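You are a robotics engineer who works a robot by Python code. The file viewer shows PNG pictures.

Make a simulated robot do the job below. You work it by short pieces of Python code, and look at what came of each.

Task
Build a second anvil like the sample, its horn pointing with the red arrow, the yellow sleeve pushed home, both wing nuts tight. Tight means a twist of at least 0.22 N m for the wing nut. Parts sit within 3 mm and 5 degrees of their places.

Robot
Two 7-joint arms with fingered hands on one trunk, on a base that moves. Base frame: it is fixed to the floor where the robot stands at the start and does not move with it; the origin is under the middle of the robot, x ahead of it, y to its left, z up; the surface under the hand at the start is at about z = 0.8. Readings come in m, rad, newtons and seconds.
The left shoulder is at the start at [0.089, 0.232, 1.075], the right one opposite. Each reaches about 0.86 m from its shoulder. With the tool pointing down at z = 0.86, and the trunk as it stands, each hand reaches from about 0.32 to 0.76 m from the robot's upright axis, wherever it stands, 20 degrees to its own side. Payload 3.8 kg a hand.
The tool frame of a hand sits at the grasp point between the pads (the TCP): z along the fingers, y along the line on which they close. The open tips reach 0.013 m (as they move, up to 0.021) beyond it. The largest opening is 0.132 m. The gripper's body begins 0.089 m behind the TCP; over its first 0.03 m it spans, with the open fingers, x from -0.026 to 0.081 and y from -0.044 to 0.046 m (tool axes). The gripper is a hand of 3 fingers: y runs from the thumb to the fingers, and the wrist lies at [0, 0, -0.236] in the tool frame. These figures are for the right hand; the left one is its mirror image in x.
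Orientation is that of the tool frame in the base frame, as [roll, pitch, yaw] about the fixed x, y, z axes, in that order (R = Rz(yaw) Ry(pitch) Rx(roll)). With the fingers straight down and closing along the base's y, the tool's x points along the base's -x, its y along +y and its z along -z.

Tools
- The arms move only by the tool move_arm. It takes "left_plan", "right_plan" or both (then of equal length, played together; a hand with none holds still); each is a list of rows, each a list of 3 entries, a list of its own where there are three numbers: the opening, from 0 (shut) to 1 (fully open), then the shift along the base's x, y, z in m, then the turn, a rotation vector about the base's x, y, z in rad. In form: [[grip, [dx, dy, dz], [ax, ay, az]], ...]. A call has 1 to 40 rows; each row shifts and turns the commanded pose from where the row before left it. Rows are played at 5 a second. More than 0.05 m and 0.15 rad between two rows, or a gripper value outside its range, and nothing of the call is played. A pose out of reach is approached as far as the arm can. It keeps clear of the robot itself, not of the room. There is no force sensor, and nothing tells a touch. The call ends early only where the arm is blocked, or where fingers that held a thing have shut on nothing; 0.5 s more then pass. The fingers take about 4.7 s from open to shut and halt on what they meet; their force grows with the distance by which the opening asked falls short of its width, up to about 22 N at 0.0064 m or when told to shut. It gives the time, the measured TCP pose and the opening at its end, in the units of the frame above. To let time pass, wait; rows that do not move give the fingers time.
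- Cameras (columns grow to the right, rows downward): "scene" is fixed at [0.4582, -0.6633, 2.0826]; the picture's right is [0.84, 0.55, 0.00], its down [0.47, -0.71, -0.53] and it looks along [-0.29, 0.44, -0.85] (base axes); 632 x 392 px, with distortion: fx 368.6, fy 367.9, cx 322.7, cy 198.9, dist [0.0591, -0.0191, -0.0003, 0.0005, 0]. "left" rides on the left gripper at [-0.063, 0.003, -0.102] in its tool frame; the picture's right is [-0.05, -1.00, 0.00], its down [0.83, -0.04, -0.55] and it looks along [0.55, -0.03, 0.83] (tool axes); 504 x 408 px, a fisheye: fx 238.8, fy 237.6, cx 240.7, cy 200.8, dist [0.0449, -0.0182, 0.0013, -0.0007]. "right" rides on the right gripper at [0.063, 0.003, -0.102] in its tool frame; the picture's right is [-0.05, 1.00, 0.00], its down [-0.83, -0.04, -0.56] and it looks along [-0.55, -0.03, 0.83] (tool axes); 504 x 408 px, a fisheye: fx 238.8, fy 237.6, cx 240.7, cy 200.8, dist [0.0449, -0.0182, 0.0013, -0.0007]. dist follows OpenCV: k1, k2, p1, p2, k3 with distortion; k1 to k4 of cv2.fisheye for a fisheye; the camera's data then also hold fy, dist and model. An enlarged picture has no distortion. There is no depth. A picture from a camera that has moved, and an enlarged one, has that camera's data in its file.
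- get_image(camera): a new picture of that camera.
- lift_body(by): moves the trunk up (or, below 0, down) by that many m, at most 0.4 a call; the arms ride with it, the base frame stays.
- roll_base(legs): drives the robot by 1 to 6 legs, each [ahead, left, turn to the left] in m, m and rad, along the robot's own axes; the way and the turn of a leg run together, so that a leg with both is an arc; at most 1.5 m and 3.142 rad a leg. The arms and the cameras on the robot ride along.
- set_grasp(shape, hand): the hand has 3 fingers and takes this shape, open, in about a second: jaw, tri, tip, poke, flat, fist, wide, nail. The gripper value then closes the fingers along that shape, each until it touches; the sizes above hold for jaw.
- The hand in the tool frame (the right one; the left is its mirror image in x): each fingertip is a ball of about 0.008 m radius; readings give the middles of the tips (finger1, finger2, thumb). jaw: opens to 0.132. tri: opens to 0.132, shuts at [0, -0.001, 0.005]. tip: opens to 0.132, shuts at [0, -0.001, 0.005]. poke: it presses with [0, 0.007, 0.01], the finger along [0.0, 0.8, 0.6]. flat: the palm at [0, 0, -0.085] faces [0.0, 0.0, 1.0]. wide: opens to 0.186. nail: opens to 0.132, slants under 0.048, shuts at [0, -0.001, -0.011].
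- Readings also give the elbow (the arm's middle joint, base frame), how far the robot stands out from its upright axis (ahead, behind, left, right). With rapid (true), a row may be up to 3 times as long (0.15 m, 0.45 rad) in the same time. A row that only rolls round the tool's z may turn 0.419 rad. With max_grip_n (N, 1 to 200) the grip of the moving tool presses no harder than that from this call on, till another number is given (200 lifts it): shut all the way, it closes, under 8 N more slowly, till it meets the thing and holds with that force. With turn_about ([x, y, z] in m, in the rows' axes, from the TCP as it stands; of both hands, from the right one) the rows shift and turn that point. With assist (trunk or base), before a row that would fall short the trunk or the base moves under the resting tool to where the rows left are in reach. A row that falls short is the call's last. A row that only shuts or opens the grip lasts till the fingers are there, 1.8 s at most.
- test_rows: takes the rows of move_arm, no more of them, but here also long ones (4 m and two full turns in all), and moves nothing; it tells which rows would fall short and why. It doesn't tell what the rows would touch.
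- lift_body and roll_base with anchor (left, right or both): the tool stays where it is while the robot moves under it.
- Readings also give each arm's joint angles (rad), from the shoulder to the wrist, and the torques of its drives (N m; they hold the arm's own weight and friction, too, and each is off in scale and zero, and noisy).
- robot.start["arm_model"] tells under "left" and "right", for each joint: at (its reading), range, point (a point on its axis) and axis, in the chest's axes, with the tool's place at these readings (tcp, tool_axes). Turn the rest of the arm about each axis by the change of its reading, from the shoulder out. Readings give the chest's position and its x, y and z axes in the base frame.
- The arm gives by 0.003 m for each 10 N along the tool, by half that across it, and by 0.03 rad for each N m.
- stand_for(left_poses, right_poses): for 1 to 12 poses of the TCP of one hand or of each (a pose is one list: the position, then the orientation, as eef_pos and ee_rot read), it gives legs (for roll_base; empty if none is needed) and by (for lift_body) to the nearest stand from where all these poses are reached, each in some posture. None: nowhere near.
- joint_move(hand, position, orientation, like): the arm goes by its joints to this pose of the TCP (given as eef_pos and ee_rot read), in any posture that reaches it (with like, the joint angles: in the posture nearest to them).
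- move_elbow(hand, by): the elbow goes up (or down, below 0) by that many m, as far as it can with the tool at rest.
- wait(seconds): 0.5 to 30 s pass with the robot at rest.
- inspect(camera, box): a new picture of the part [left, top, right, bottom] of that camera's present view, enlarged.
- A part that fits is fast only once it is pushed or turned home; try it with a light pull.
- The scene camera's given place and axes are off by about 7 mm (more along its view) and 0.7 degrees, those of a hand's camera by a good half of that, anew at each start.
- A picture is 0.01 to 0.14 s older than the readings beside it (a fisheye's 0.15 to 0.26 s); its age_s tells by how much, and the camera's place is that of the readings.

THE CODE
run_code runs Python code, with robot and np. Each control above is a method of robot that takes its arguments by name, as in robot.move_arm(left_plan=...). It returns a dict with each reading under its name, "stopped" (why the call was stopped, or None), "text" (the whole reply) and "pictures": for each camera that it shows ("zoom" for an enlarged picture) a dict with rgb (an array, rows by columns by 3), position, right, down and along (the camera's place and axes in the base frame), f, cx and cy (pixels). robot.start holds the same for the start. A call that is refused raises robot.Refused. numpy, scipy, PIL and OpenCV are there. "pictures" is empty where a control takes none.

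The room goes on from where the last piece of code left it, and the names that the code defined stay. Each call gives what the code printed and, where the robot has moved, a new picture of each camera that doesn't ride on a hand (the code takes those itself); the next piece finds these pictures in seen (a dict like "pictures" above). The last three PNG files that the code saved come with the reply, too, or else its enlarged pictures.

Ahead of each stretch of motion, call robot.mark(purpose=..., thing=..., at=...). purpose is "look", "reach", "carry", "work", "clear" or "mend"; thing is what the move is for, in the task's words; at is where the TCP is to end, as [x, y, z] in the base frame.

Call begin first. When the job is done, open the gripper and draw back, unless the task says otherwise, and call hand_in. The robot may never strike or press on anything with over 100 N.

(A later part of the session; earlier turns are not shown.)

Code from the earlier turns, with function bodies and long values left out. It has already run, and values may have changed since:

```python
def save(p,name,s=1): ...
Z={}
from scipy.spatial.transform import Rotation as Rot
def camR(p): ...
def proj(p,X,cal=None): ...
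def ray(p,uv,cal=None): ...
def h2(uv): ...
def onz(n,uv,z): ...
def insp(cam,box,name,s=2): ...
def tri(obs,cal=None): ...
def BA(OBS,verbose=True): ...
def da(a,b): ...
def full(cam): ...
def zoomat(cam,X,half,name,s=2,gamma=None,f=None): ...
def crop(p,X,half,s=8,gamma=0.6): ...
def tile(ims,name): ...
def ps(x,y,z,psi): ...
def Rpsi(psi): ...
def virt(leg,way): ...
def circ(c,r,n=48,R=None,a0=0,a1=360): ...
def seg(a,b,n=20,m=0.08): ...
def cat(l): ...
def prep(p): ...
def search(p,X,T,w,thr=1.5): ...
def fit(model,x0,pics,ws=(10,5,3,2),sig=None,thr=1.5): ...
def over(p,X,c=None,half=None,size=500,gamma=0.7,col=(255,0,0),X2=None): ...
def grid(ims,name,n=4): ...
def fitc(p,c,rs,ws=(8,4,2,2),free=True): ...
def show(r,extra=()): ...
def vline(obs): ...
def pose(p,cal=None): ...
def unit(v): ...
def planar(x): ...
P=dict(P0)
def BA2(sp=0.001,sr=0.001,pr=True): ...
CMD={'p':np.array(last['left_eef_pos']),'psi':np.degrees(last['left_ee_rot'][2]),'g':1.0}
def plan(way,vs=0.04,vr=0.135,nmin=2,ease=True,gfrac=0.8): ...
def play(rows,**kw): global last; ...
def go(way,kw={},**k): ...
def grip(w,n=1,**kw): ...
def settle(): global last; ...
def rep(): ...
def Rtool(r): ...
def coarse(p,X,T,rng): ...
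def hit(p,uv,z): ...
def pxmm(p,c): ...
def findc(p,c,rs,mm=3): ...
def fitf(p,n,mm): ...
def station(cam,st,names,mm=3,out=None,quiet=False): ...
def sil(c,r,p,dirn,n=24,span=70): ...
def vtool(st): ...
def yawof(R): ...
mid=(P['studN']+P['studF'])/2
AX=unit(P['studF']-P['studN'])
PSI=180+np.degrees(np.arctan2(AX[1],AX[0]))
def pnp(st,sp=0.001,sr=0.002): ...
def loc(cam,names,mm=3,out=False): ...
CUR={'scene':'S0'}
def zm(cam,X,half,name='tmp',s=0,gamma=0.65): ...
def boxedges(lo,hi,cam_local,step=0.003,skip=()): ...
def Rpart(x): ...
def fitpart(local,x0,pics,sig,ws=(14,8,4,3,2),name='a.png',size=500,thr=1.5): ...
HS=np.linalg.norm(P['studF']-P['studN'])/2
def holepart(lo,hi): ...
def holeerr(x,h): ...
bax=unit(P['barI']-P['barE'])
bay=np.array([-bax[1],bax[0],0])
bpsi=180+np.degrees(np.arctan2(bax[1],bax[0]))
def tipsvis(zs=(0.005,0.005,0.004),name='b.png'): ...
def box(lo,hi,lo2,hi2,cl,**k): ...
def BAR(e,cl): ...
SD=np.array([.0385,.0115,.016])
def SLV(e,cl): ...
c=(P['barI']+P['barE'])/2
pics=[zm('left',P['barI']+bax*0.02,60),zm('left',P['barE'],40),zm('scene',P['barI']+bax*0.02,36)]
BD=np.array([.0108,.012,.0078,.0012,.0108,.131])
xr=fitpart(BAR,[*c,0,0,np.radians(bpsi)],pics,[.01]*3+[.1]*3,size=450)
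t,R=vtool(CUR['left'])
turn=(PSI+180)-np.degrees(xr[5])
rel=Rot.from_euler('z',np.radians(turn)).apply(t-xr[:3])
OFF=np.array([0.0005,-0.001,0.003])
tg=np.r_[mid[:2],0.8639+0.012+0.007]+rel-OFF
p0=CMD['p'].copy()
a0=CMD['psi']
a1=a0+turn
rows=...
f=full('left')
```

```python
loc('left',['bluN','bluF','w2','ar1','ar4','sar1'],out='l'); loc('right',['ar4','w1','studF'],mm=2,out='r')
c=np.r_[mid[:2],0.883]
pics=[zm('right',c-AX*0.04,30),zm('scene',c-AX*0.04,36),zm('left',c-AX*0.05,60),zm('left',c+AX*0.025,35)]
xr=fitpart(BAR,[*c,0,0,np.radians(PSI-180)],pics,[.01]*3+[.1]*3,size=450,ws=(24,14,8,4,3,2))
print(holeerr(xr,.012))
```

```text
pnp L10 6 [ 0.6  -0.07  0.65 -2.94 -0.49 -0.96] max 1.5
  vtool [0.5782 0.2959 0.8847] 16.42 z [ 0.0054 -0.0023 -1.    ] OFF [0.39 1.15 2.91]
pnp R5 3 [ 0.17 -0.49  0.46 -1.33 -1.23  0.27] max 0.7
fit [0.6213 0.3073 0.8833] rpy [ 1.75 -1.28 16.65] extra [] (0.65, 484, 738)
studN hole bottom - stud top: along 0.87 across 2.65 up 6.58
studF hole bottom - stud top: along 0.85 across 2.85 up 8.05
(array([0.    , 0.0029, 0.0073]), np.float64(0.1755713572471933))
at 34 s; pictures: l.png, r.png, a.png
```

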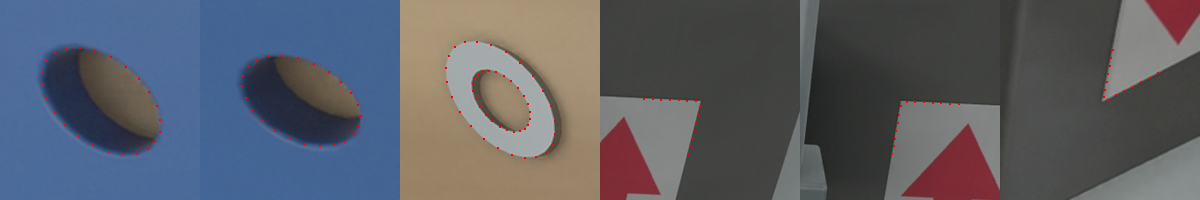

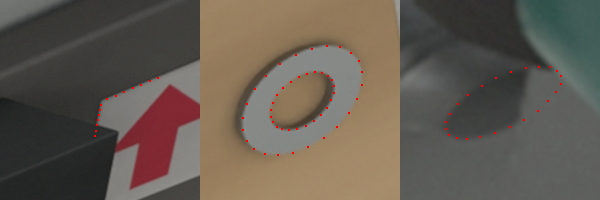

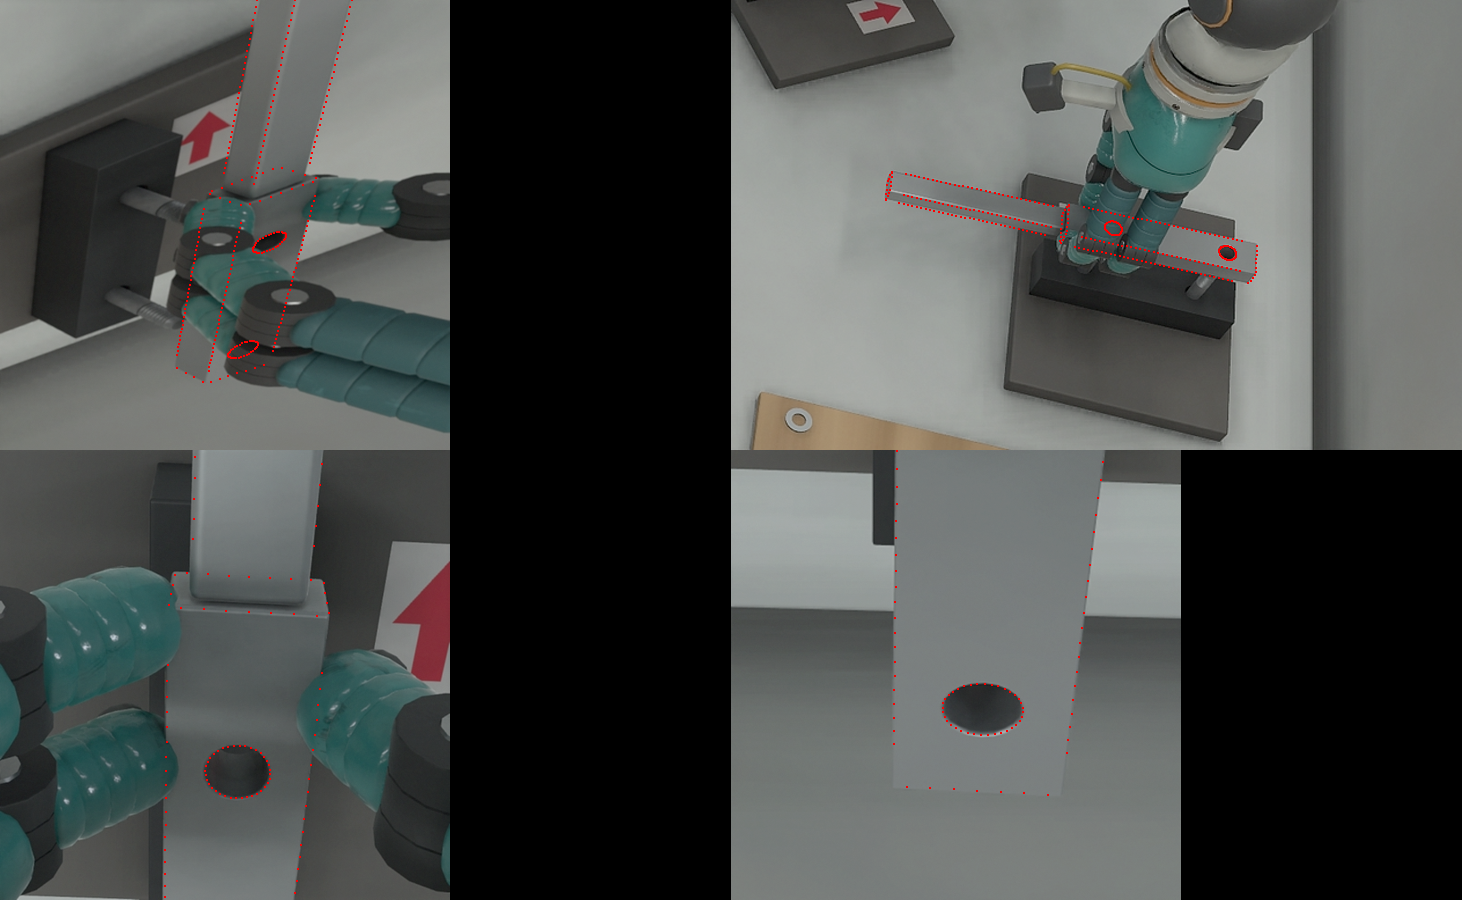

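```python
e,dy=holeerr(xr,.012); p0=CMD['p']-[e[0],e[1],0.0045]
go([(p0,CMD['psi']-dy)],vs=0.003); settle(); rep()
def barcheck(z,name='a.png'):
    loc('left',['bluN','bluF','w2','ar1','ar4','sar1']); loc('right',['ar4','w1'],mm=1.5)
    c=np.r_[mid[:2],z]
    pics=[zm('right',c-AX*0.04,30),zm('scene',c-AX*0.04,36),zm('left',c-AX*0.05,60),zm('left',c+AX*0.025,35)]
    x=fitpart(BAR,[*c,xr[3],xr[4],np.radians(PSI-180)],pics,[.01]*3+[.1]*3,size=450,ws=(20,12,8,4,3,2),name=name)
    print(holeerr(x,.012)); return x
xr=barcheck(xr[2]-0.0045)
```

```text
studN hole bottom - stud top: along 0.87 across 2.65 up 6.58
studF hole bottom - stud top: along 0.85 across 2.85 up 8.05
t 35.8 cmd [0.5777 0.2918 0.8773] 376.38 | read [0.5778, 0.2916, 0.8781] [3.14, -0.004, 0.284] 16.27 w 0.0193
  tips [[-0.0125, 0.0172, 0.0049], [0.0124, 0.0153, 0.0052], [-0.0003, -0.0176, 0.003]] q [2.496, 1.77, -2.079, 1.834, -1.311, 1.372, 2.562] tau [13.21, -4.4, 9.17, -2.54, 0.05, -0.1, 0.0] elbow [0.3349, 0.4618, 1.1674] chest [0.0657, -0.014, 1.0562]
pnp L11 6 [ 0.61 -0.56  0.78 -2.63  0.88 -1.02] max 1.3
  vtool [0.5782 0.2928 0.8803] 16.37 z [ 0.0059 -0.0017 -1.    ] OFF [0.51 0.94 2.98]
pnp R6 2 [ 0.6  -0.22  0.01 -0.76 -0.6   0.3 ] max 0.6
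fit [0.6214 0.3043 0.8788] rpy [ 1.46 -1.34 16.57] extra [] (0.62, 509, 742)
studN hole bottom - stud top: along 0.14 across -0.33 up 2.09
studF hole bottom - stud top: along 0.12 across -0.22 up 3.64
(array([ 0.0002, -0.0002,  0.0029]), np.float64(0.09686035584137187))
at 36 s; pictures: scene, a.png
```

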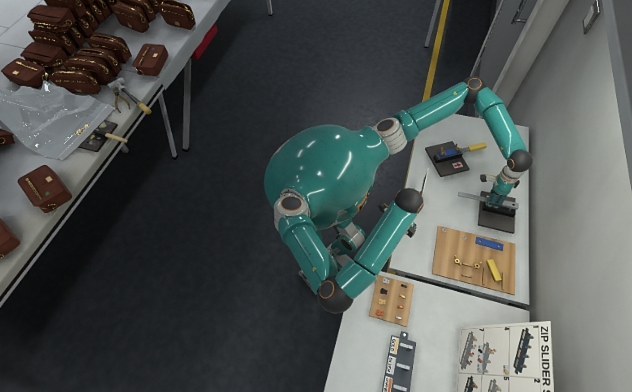

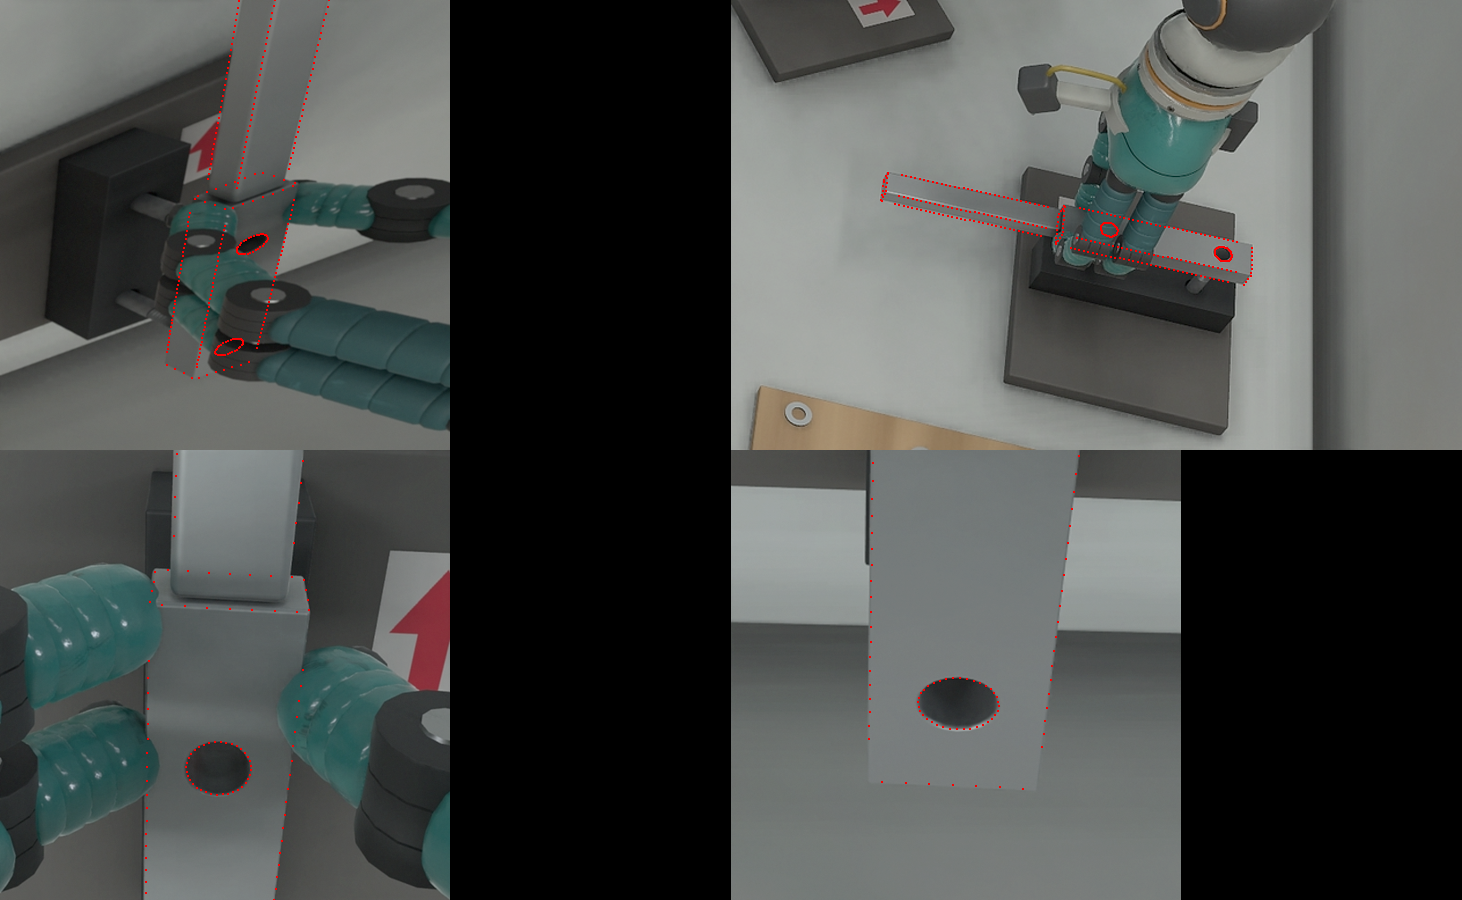

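```python
p0=CMD['p'].copy()
go([(p0-[0,0,0.028],CMD['psi'])],vs=0.0035); settle(); rep()
xr[3:5]/=2
xr=barcheck(0.850,'bar.png')
```

```text
t 38.5 cmd [0.5777 0.2918 0.8493] 376.38 | read [0.5781, 0.292, 0.851] [3.14, -0.007, 0.287] 16.44 w 0.019
  tips [[-0.0115, 0.0161, 0.0051], [0.0124, 0.0153, 0.0052], [-0.0003, -0.0176, 0.003]] q [2.433, 1.758, -2.094, 1.848, -1.333, 1.292, 2.573] tau [12.2, -3.52, 8.38, -1.48, 0.58, 0.02, 0.0] elbow [0.3427, 0.4585, 1.1595] chest [0.0658, -0.0139, 1.0562]
pnp L12 6 [ 0.76 -0.44  0.28 -2.4  -0.34 -1.78] max 1.2
  vtool [0.5777 0.2923 0.8525] 16.39 z [ 0.0066 -0.0027 -1.    ] OFF [-0.07  0.48  3.21]
R7 ar4 [-0.65  1.32] dr 0.0 (0.07, 8, 8) BAD
pnp R7 1 [ 0.41 -0.27  0.02 -0.34 -0.54 -0.59] max 0.4
fit [0.6208 0.3041 0.8511] rpy [ 0.16 -1.15 16.83] extra [] (0.61, 516, 799)
studN hole bottom - stud top: along -0.51 across -0.78 up -25.52
studF hole bottom - stud top: along -0.52 across -0.38 up -24.19
(array([-0.0003, -0.0007, -0.0249]), np.float64(0.3489519994907795))
at 39 s; pictures: scene, bar.png
```

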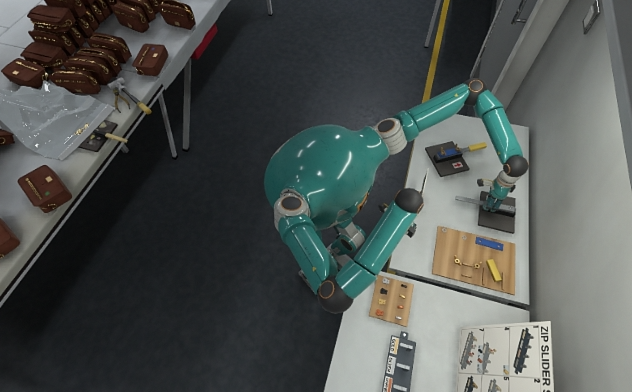

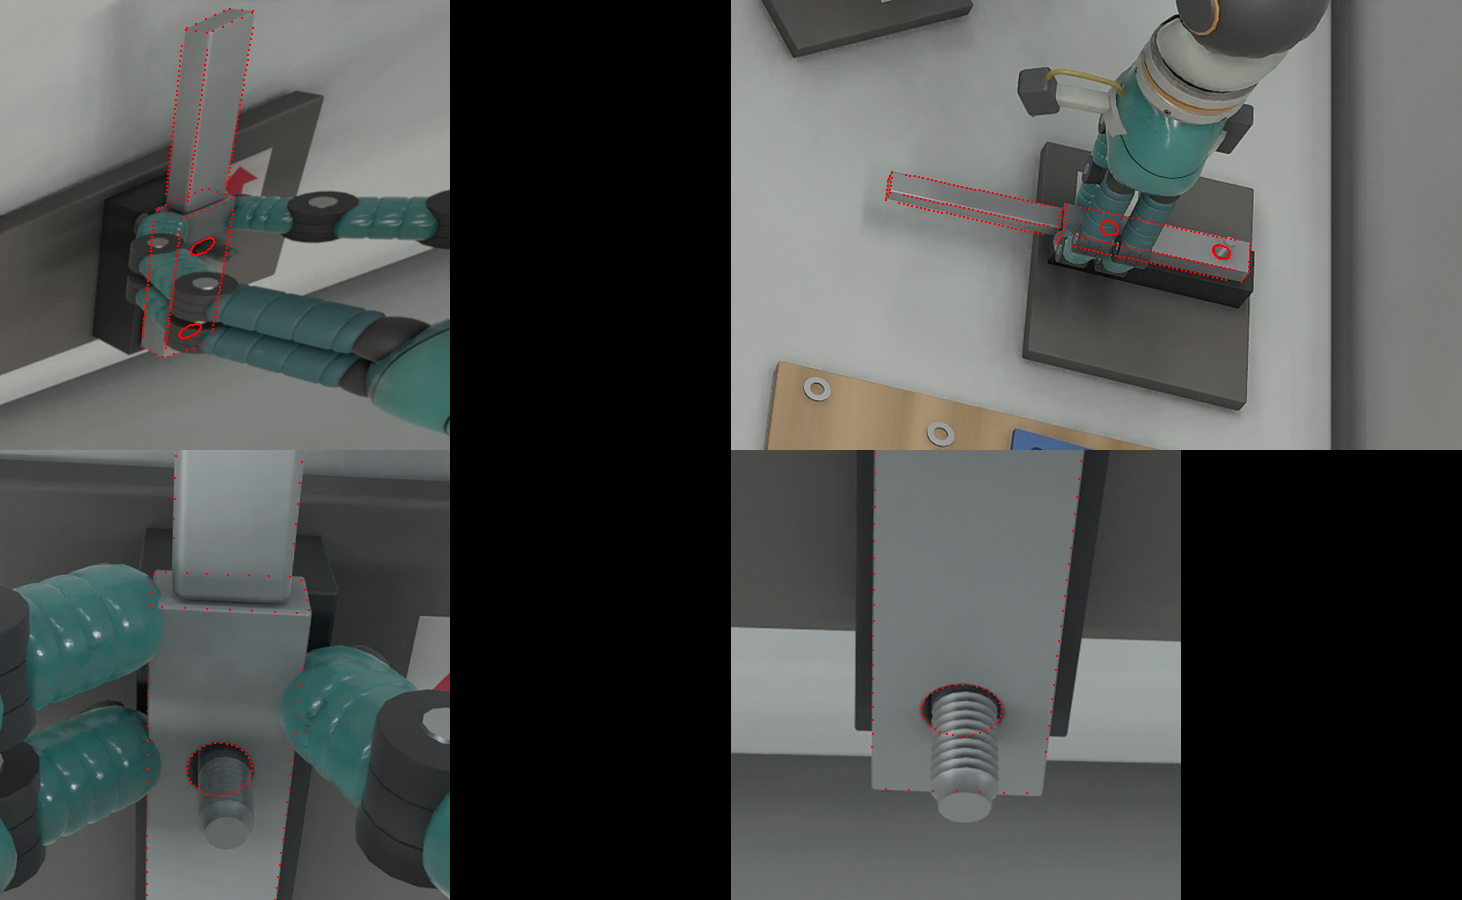

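```python
station('left',CUR['left'],['studN','studF'],mm=1.5,out=False)
robot.mark(purpose='clear',thing='grey bar with the horn',at=(CMD['p']+[0,0,0.05]).tolist())
grip(0.032)
p0=CMD['p'].copy(); a0=CMD['psi']
ub=(P['bluN']+P['bluF'])/2; uax=unit(P['bluF']-P['bluN']); upsi=360+np.degrees(np.arctan2(uax[1],uax[0]))
go([(p0+[0,0,0.025],a0,0.04),(p0+[0.012,-0.03,0.05],a0,0.055)],vs=0.02)
robot.mark(purpose='reach',thing='blue plate',at=[*ub[:2].tolist(),0.815])
last=robot.set_grasp(shape='nail',hand='left'); CMD['g']=1.0; rep()
OFF=np.array([0.0,0.0005,0.003])
go([(np.r_[ub[:2],0.85]-OFF,upsi,0.038)],vs=0.01); settle(); rep()
f=full('left'); save(f,'left.png',2)
zoomat('scene',ub+[0,0,0.05],26,'a',gamma=0.6); zoomat('right',mid-AX*0.04+[0,0,-0.01],30,'b',gamma=0.6);
```

```text
L12 studN [-0.04  0.08] dr 0.02 (0.08, 49, 51) 
L12 studF [-0.06  0.04] dr 0.04 (0.16, 50, 51) 
t 42.5 cmd [0.5897 0.2618 0.8993] 376.38 | read [0.59, 0.2611, 0.9] [-3.142, -0.004, 0.284] 16.27 w 0.1312
  tips [[-0.0117, 0.0729, 0.0056], [0.0124, 0.0715, 0.0066], [0.0, -0.0729, 0.0044]] q [2.484, 1.688, -2.007, 1.792, -1.269, 1.41, 2.608] tau [13.12, -3.73, 8.05, -2.5, 0.04, -0.1, 0.01] elbow [0.3532, 0.4425, 1.1711] chest [0.0655, -0.0141, 1.0562]
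t 46.5 cmd [0.6445 0.1542 0.847 ] 374.54 | read [0.6449, 0.1533, 0.8489] [-3.14, -0.004, 0.249] 14.27 w 0.0395
  tips [[-0.012, 0.0268, -0.0107], [0.0115, 0.0273, -0.0115], [0.0, -0.0278, -0.012]] q [2.347, 1.299, -2.011, 1.566, -1.189, 1.23, 2.665] tau [19.07, 0.89, 7.47, -2.79, 0.03, -0.08, 0.01] elbow [0.4385, 0.3459, 1.1719] chest [0.0656, -0.0142, 1.0558]
at 47 s; pictures: scene, left.png, a.png, b.png
```

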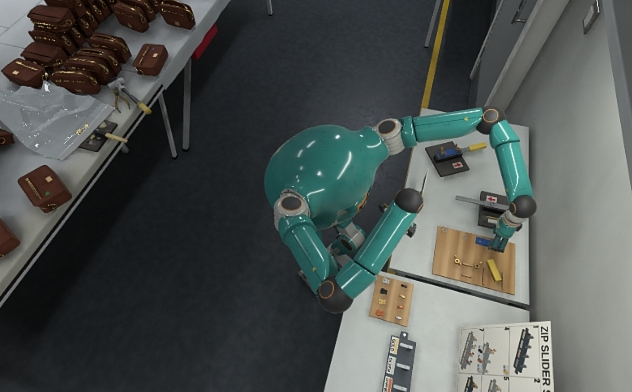

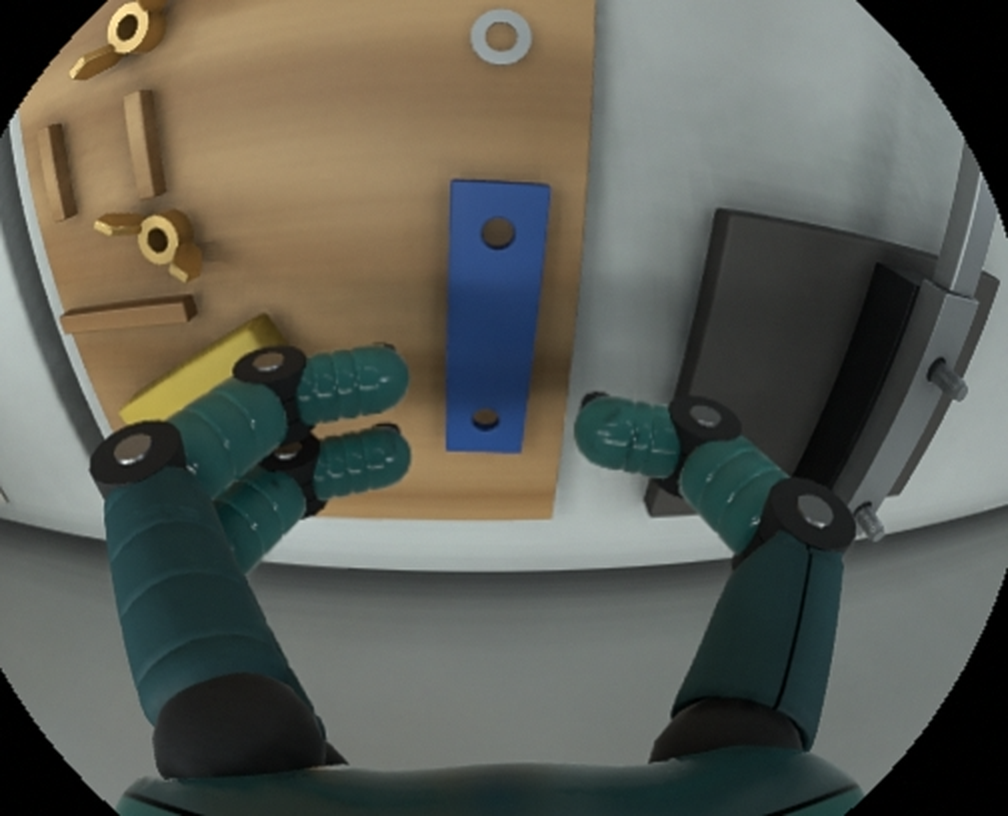

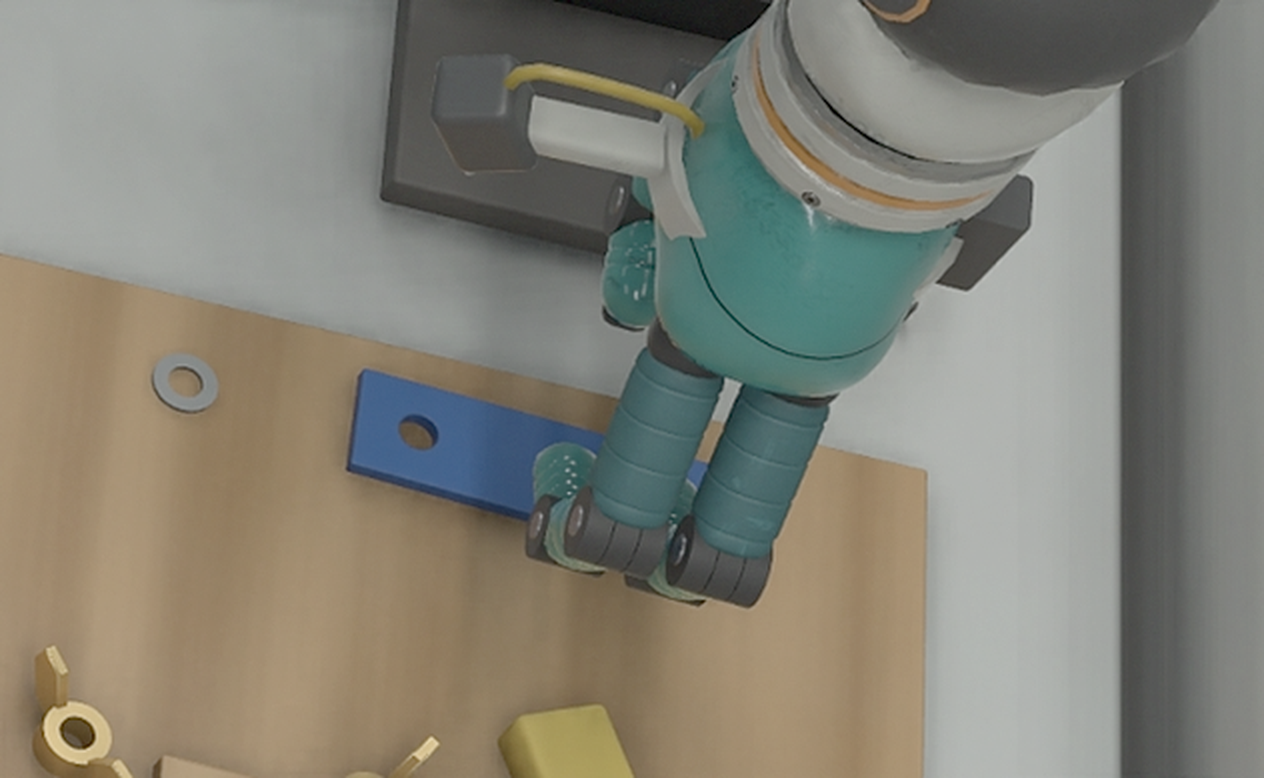

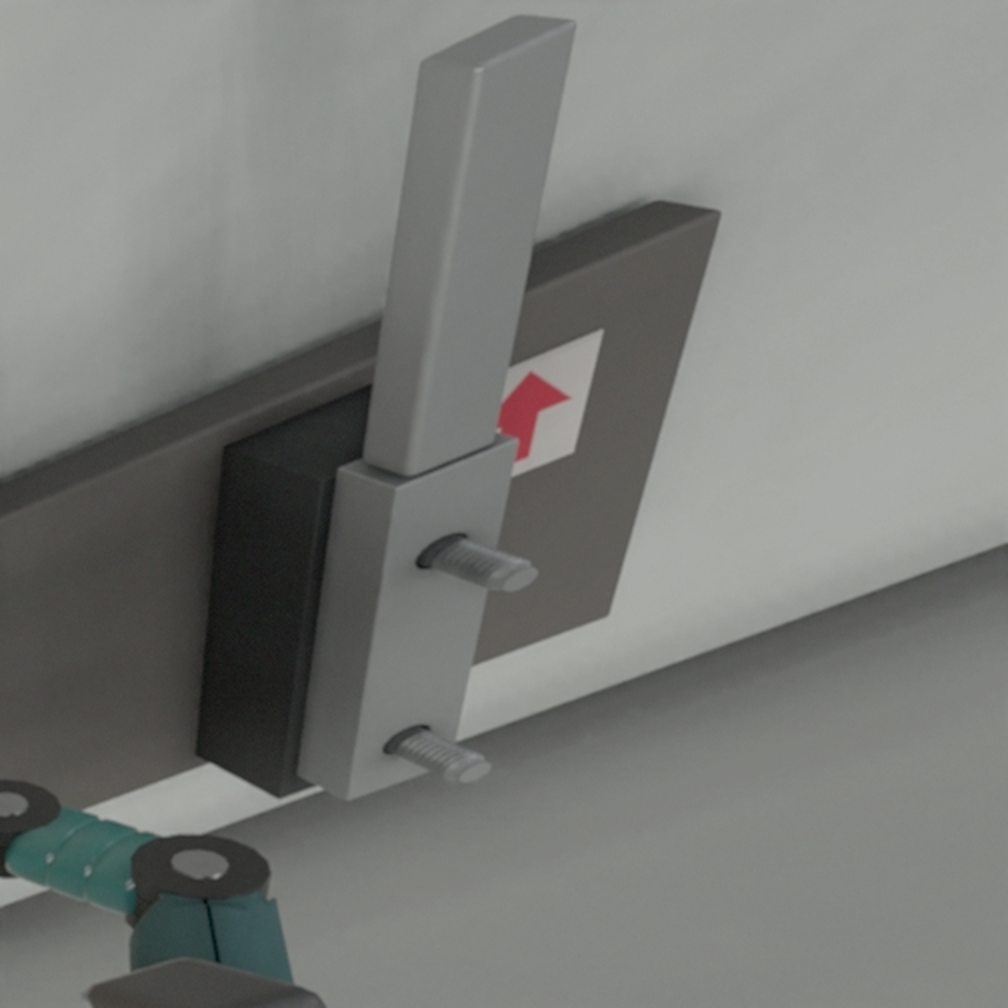

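```python
loc('left',['bluN','bluF','w2','nut1','nut2','studN','studF'],out='l'); loc('right',['ar1','ar2','w1','studN','studF'],mm=2)
t,R=vtool(CUR['left']); th=t+R@np.array([0,-0.0272,-0.0115])
ims=[]
for cam,h in (('right',10),('scene',8),('left',36)):
    p=zm(cam,th,h,'th_'+cam)
    X=np.vstack([sil(th,0.008,p,np.array([0,0,-1.]),60,180)[0],[th+[0,0,-k*0.001] for k in range(13)]])
    X2=np.array([th+[0,0,-0.010]+R[:,1]*k*0.001 for k in range(9)])
    ims.append(over(p,X,th,int(pxmm(p,th)*20),600,X2=X2))
grid(ims,'a.png')
```

```text
L13 w2 [-1.44  0.56] dr 0.07 (0.68, 51, 88) BAD
pnp L13 6 [ 1.32 -0.68  0.84  0.29 -1.97  0.11] max 1.3
  vtool [0.6449 0.1554 0.85  ] 14.37 z [ 0.0028  0.0017 -1.    ] OFF [0.39 1.22 2.98]
pnp R8 5 [ 0.88 -0.57  0.19 -0.46  0.03  0.66] max 0.9
at 47 s; pictures: l.png, a.png
```

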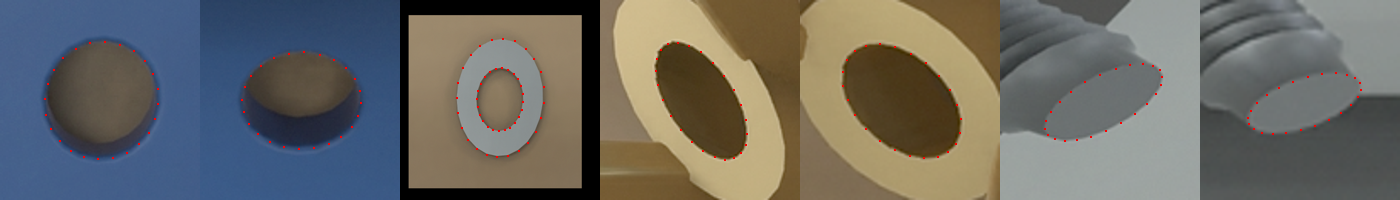

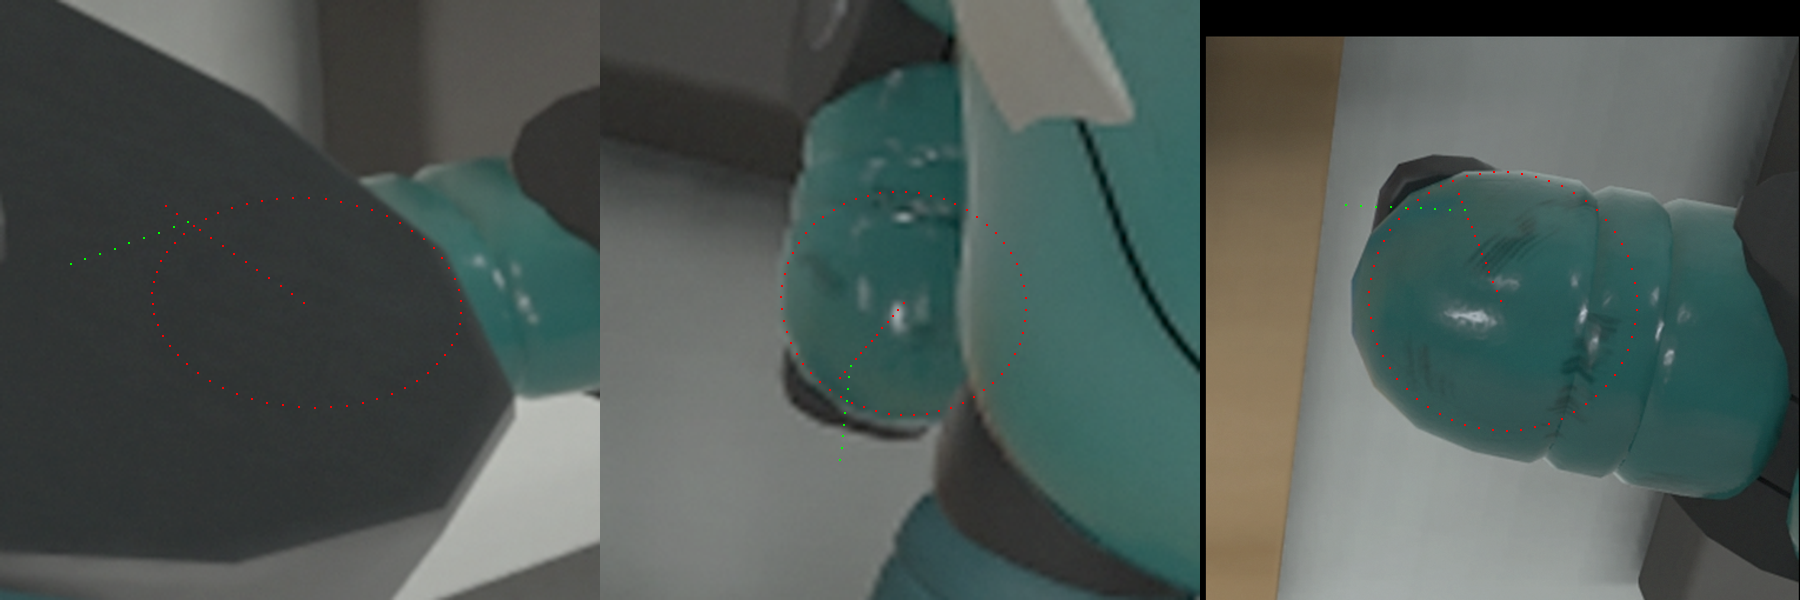

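```python
t,R=vtool(CUR['left']); p0=CMD['p']+np.r_[(ub-t)[:2],0]
go([(p0-[0,0,0.02],upsi+0.1,0.038),(p0-[0,0,t[2]-0.8090],upsi+0.1)],vs=0.007); settle(); rep()
loc('left',['bluN','bluF','w2','nut1','nut2','studN','studF'],out=False)
f=full('left'); save(f,'left.png',2)
t,R=vtool(CUR['left']); th=t+R@np.array([0,-0.0262,-0.0115])
ims=[]
for cam,h in (('scene',8),('left',42)):
    p=zm(cam,th,h,'th_'+cam); ims.append(over(p,None,th,int(pxmm(p,th)*20),600))
grid(ims,'n.png')
```

```text
t 49.0 cmd [0.6441 0.1535 0.806 ] 374.64 | read [0.6447, 0.1522, 0.808] [-3.14, -0.004, 0.249] 14.27 w 0.0395
  tips [[-0.012, 0.0268, -0.0107], [0.0115, 0.0273, -0.0115], [0.0, -0.0278, -0.012]] q [2.269, 1.274, -2.019, 1.569, -1.222, 1.147, 2.683] tau [19.53, 1.49, 7.36, -2.67, 0.04, -0.1, 0.02] elbow [0.4416, 0.3441, 1.1577] chest [0.0656, -0.0142, 1.0558]
L14 w2 [ 0.2  -0.08] dr 0.07 (0.58, 42, 64) BAD
L14 nut1 [-3.82  6.4 ] dr 0.0 (0.0, 3, 3) BAD
studN out
L14 studF [-2.38 -7.92] dr -0.0 (0.72, 30, 51) BAD
pnp L14 3 [ 0.    0.09  0.83 -0.58 -0.37  1.62] max 0.8
  vtool [0.6441 0.1548 0.809 ] 14.35 z [ 0.002   0.0018 -1.    ] OFF [-0.01  1.31  3.  ]
at 49 s; pictures: scene, left.png, n.png
```

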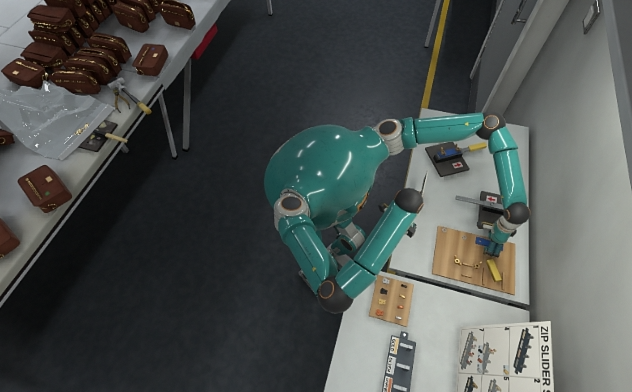

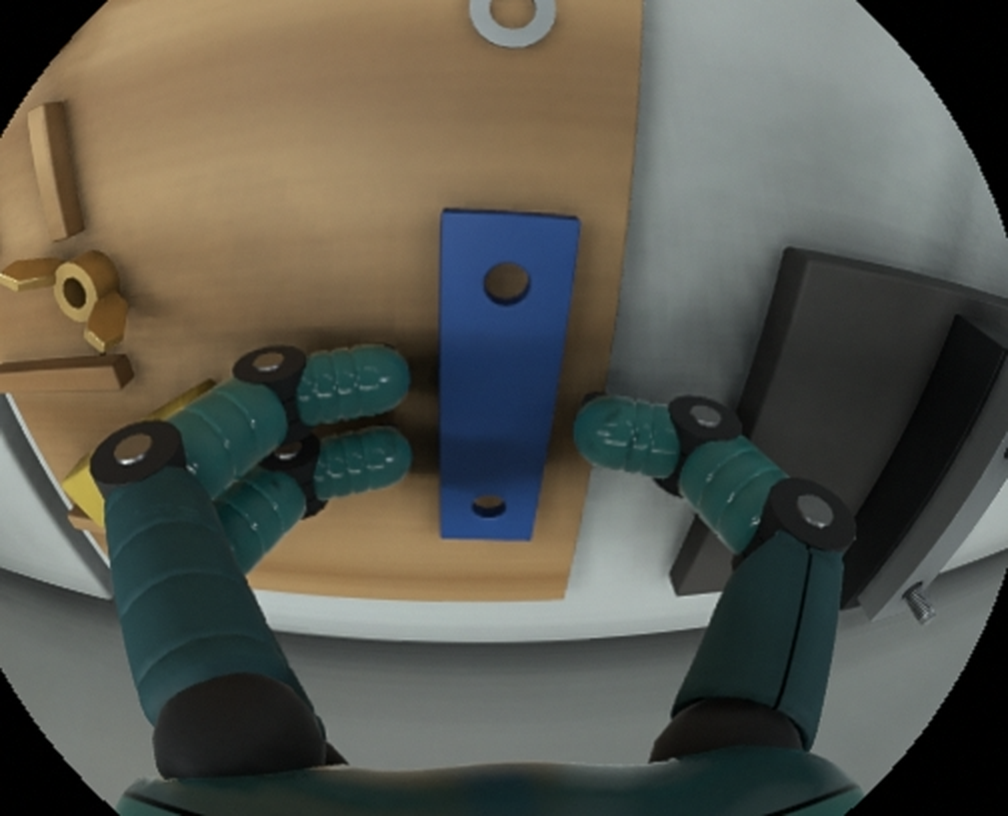

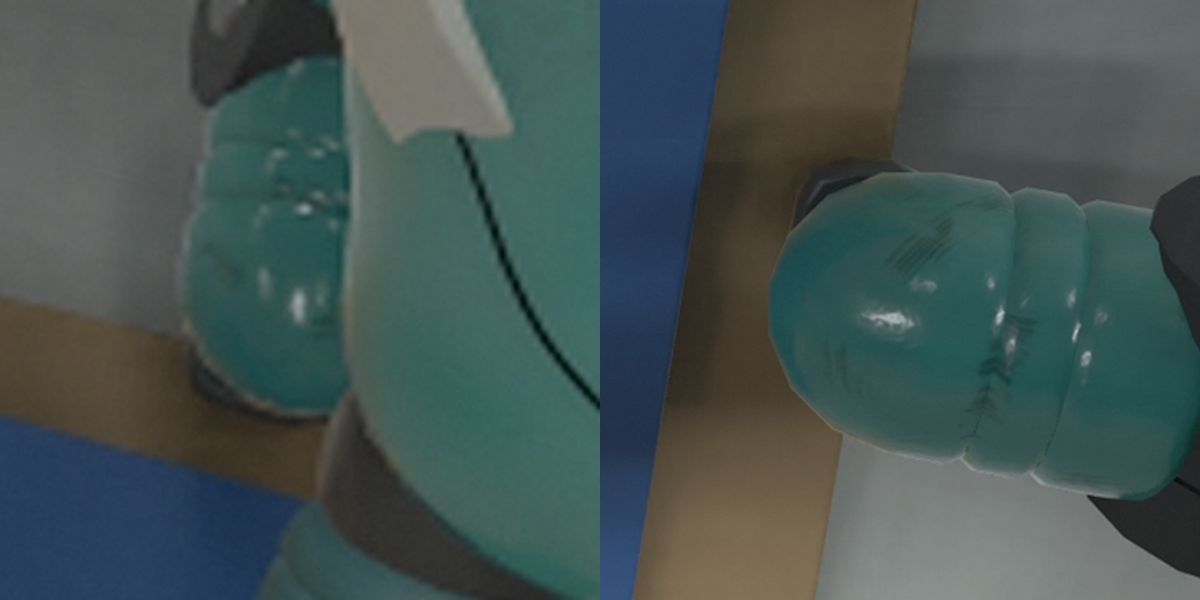

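```python
def taus(n=1):
    return np.array(last['left_joint torques'])
tv=tipsvis((-0.011,-0.011,-0.0115),None); fa=full('left')
go([(CMD['p']-[0,0,0.002],CMD['psi'])],vs=0.001,ease=False); settle(); rep()
loc('left',['bluN','bluF','nut2'],out=False)
tv=tipsvis((-0.011,-0.011,-0.0115),None); fb=full('left')
save({'rgb':np.clip(128+3*(fb['rgb'].astype(float)-fa['rgb']),0,255)},'d.png',2)
```

```text
tip in vtool [-11.2  27.9   7.5] (0.52, 22, 33)
tip in vtool [11.4 28.   7.4] (0.45, 24, 33)
tip in vtool [  0.8 -26.9   8.7] (0.6, 23, 33)
t 50.2 cmd [0.6441 0.1535 0.804 ] 374.64 | read [0.645, 0.1538, 0.8054] [-3.14, -0.004, 0.249] 14.27 w 0.0395
  tips [[-0.012, 0.0268, -0.0107], [0.0115, 0.0273, -0.0115], [0.0, -0.0278, -0.012]] q [2.267, 1.272, -2.019, 1.569, -1.223, 1.143, 2.683] tau [19.39, 1.14, 7.28, -2.66, 0.06, -0.1, 0.01] elbow [0.4443, 0.3443, 1.1571] chest [0.0656, -0.0142, 1.0558]
pnp L15 3 [ 1.17  0.03  1.7  -0.37 -0.97  1.17] max 1.7
  vtool [0.6441 0.1548 0.8076] 14.38 z [ 0.0025  0.002  -1.    ] OFF [-0.    1.3   3.61]
tip in vtool [-11.2  27.8   7.5] (0.57, 24, 33)
tip in vtool [11.7 28.2  7.6] (0.55, 24, 33)
tip in vtool [  0.7 -26.8   8.7] (0.66, 22, 33)
at 50 s; pictures: scene, d.png
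```

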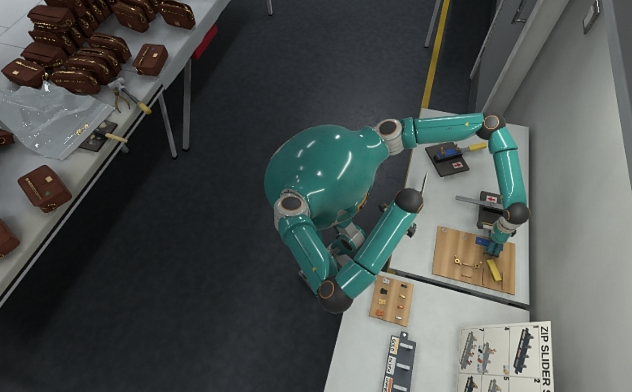

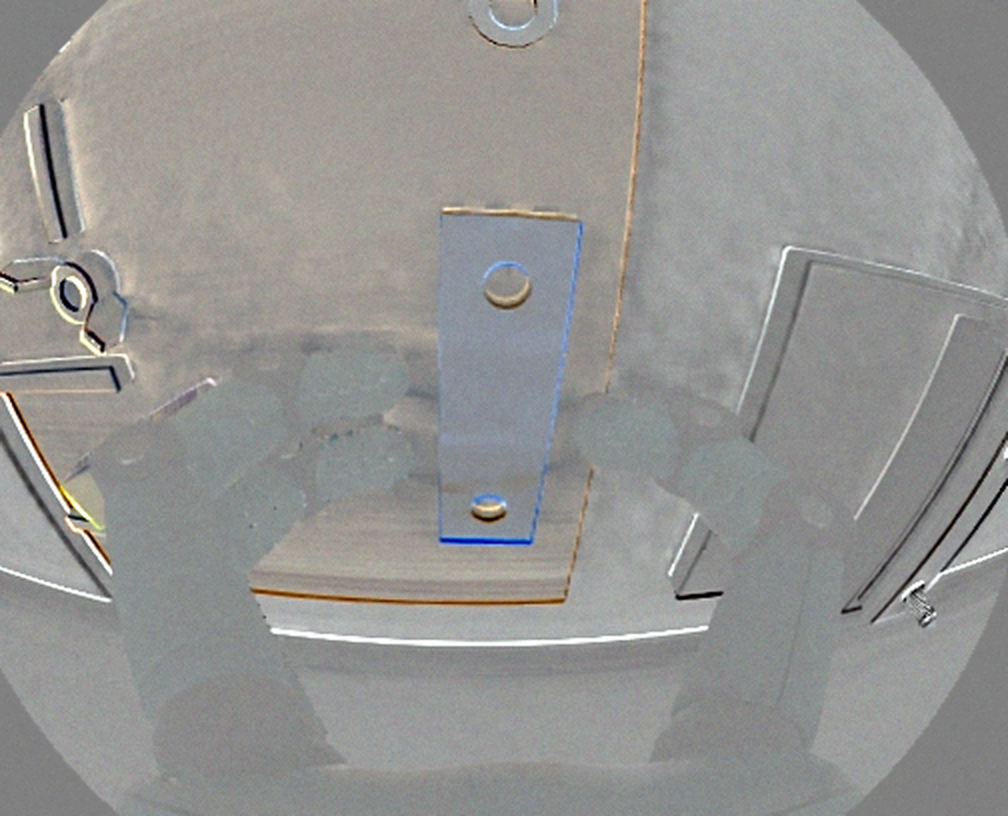

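```python
fa=fb
go([(CMD['p']-[0,0,0.002],CMD['psi'])],vs=0.001,ease=False); settle(); rep()
loc('left',['bluN','bluF','nut2'],out=False)
tv=tipsvis((-0.011,-0.011,-0.0115),None); fb=full('left')
save({'rgb':np.clip(128+3*(fb['rgb'].astype(float)-fa['rgb']),0,255)},'d.png',2)
```

```text
t 51.8 cmd [0.6441 0.1535 0.802 ] 374.64 | read [0.645, 0.1533, 0.8051] [3.138, -0.003, 0.249] 14.27 w 0.0377
  tips [[-0.012, 0.0268, -0.0107], [0.0115, 0.0273, -0.0115], [0.0, -0.0278, -0.012]] q [2.281, 1.269, -2.047, 1.571, -1.211, 1.124, 2.677] tau [16.22, 1.41, 5.39, -2.07, 0.01, 0.22, 0.0] elbow [0.4433, 0.345, 1.1593] chest [0.0635, -0.0145, 1.0572]
pnp L16 3 [-0.6  -1.27  1.3  -0.44 -0.31 -0.38] max 1.3
  vtool [0.6441 0.1544 0.8073] 14.42 z [ 0.0059 -0.0026 -1.    ] OFF [-0.03  0.87  5.32]
tip in vtool [-11.3  27.2   7.5] (0.39, 25, 33)
tip in vtool [11.7 27.5  7.6] (0.5, 22, 33)
tip in vtool [  0.7 -26.7   8.7] (0.62, 22, 33)
at 52 s; pictures: scene, d.png
```

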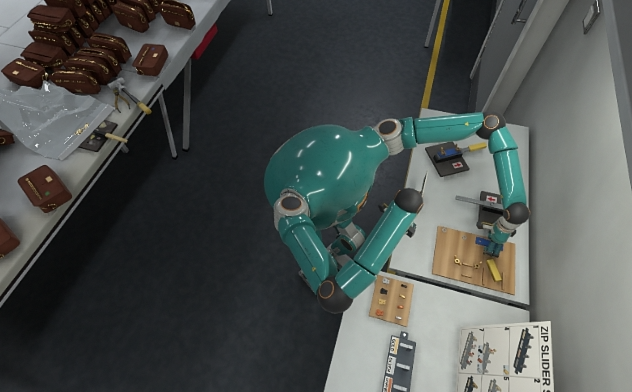

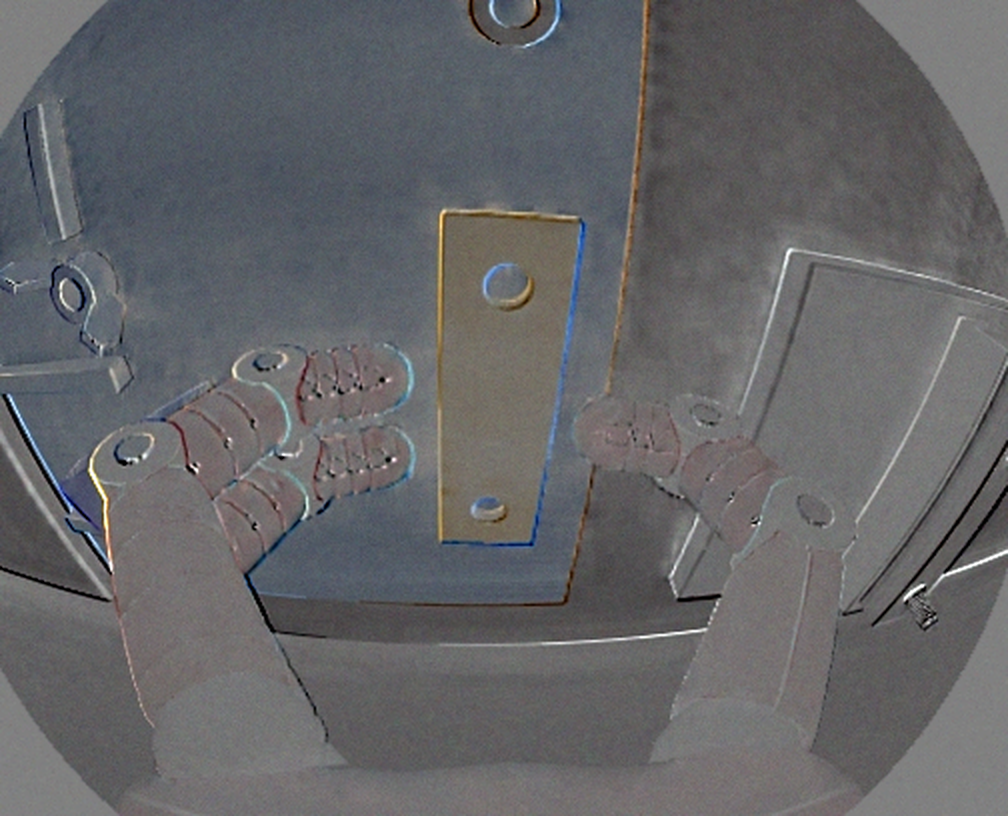

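```python
play([[0,[0,0,0.0008],[0,0,0]],[0,[0,0,0],[0,0,0]]],max_grip_n=10); settle(); rep()
f=full('left'); save(f,'left.png',2)
```

```text
t 53.6 cmd [0.6441 0.1535 0.8028] 374.64 | read [0.6437, 0.1531, 0.8049] [-3.14, -0.003, 0.25] 14.32 w 0.0228
  tips [[-0.0117, 0.018, -0.0107], [0.0124, 0.018, -0.0106], [0.0001, -0.0224, -0.0122]] q [2.281, 1.265, -2.047, 1.569, -1.211, 1.127, 2.679] tau [17.63, 0.72, 6.15, -2.53, 0.02, -0.03, 0.01] elbow [0.4431, 0.34, 1.1591] chest [0.0636, -0.0144, 1.0572]
at 54 s; pictures: scene, left.png
```

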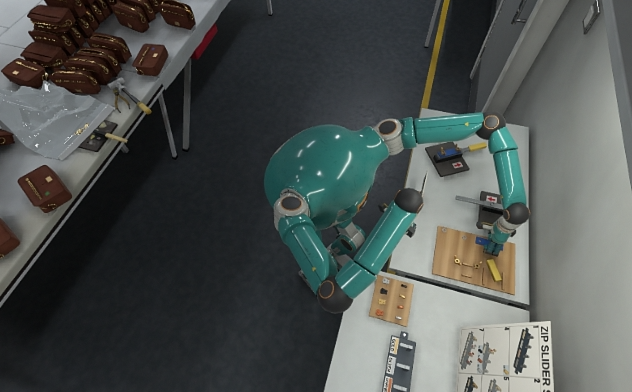

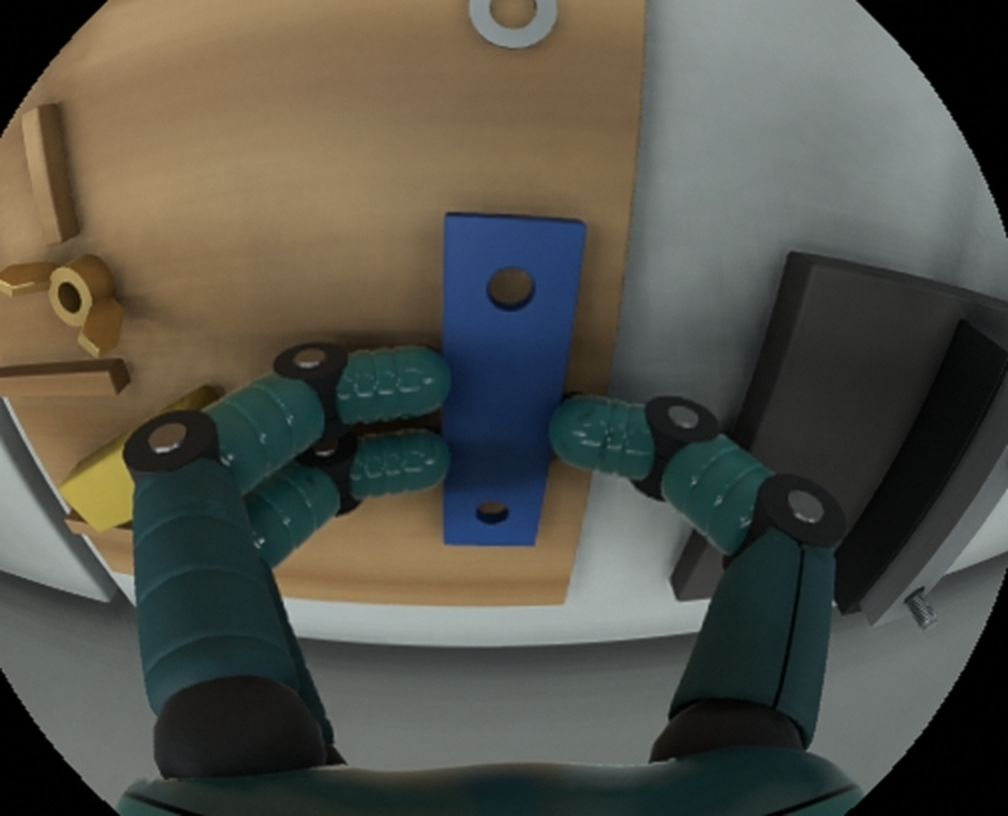

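```python
OFF=np.array([0.0003,0.001,0.003]); a1=PSI+180+0.1
tg=np.r_[mid[:2],0.8674]-OFF-Rpsi(a1).apply([0,-0.0015,0]); p0=CMD['p'].copy(); a0=CMD['psi']
robot.mark(purpose='carry',thing='blue plate',at=[*mid[:2].tolist(),0.846])
play([[0,[0,0,0.008],[0,0,0]]]*3); print(last['left_width'])
assert last['left_width']>0.02
p0=CMD['p'].copy()
go([(p0+[0,0.004,0.02],a0),([p0[0]-0.008,0.21,0.882],a0+1),(tg+[0.002,-0.015,0.014],a1),(tg,a1)],vs=0.02); settle(); rep()
PLT=holepart([-.0476,-.0136,-.005],[.0476,.0136,0])
def pltcheck(z,x0=None,name='plt.png'):
    loc('left',['w2','ar1','ar4','nut2','sar1','w1'],out='l'); loc('right',['ar1','w1'],mm=1.5)
    c=np.r_[mid[:2],z]
    pics=[zm('right',c,20),zm('scene',c,22),zm('left',c-AX*0.03,60),zm('left',c+AX*0.033,40)]
    x=fitpart(PLT,[*c,0,0,np.radians(PSI-180),0,0,0],pics,[.01]*3+[.1]*3+[.0003]*3,size=450,ws=(20,12,8,4,3,2),name=name)
    print(holeerr(x,.005)); return x
xp=pltcheck(0.875)
```

```text
0.0193
Traceback (most recent call last):
  File "code44", line 6, in <module>
    assert last['left_width']>0.02
           ^^^^^^^^^^^^^^^^^^^^^^^
AssertionError
at 55 s; pictures: scene
```

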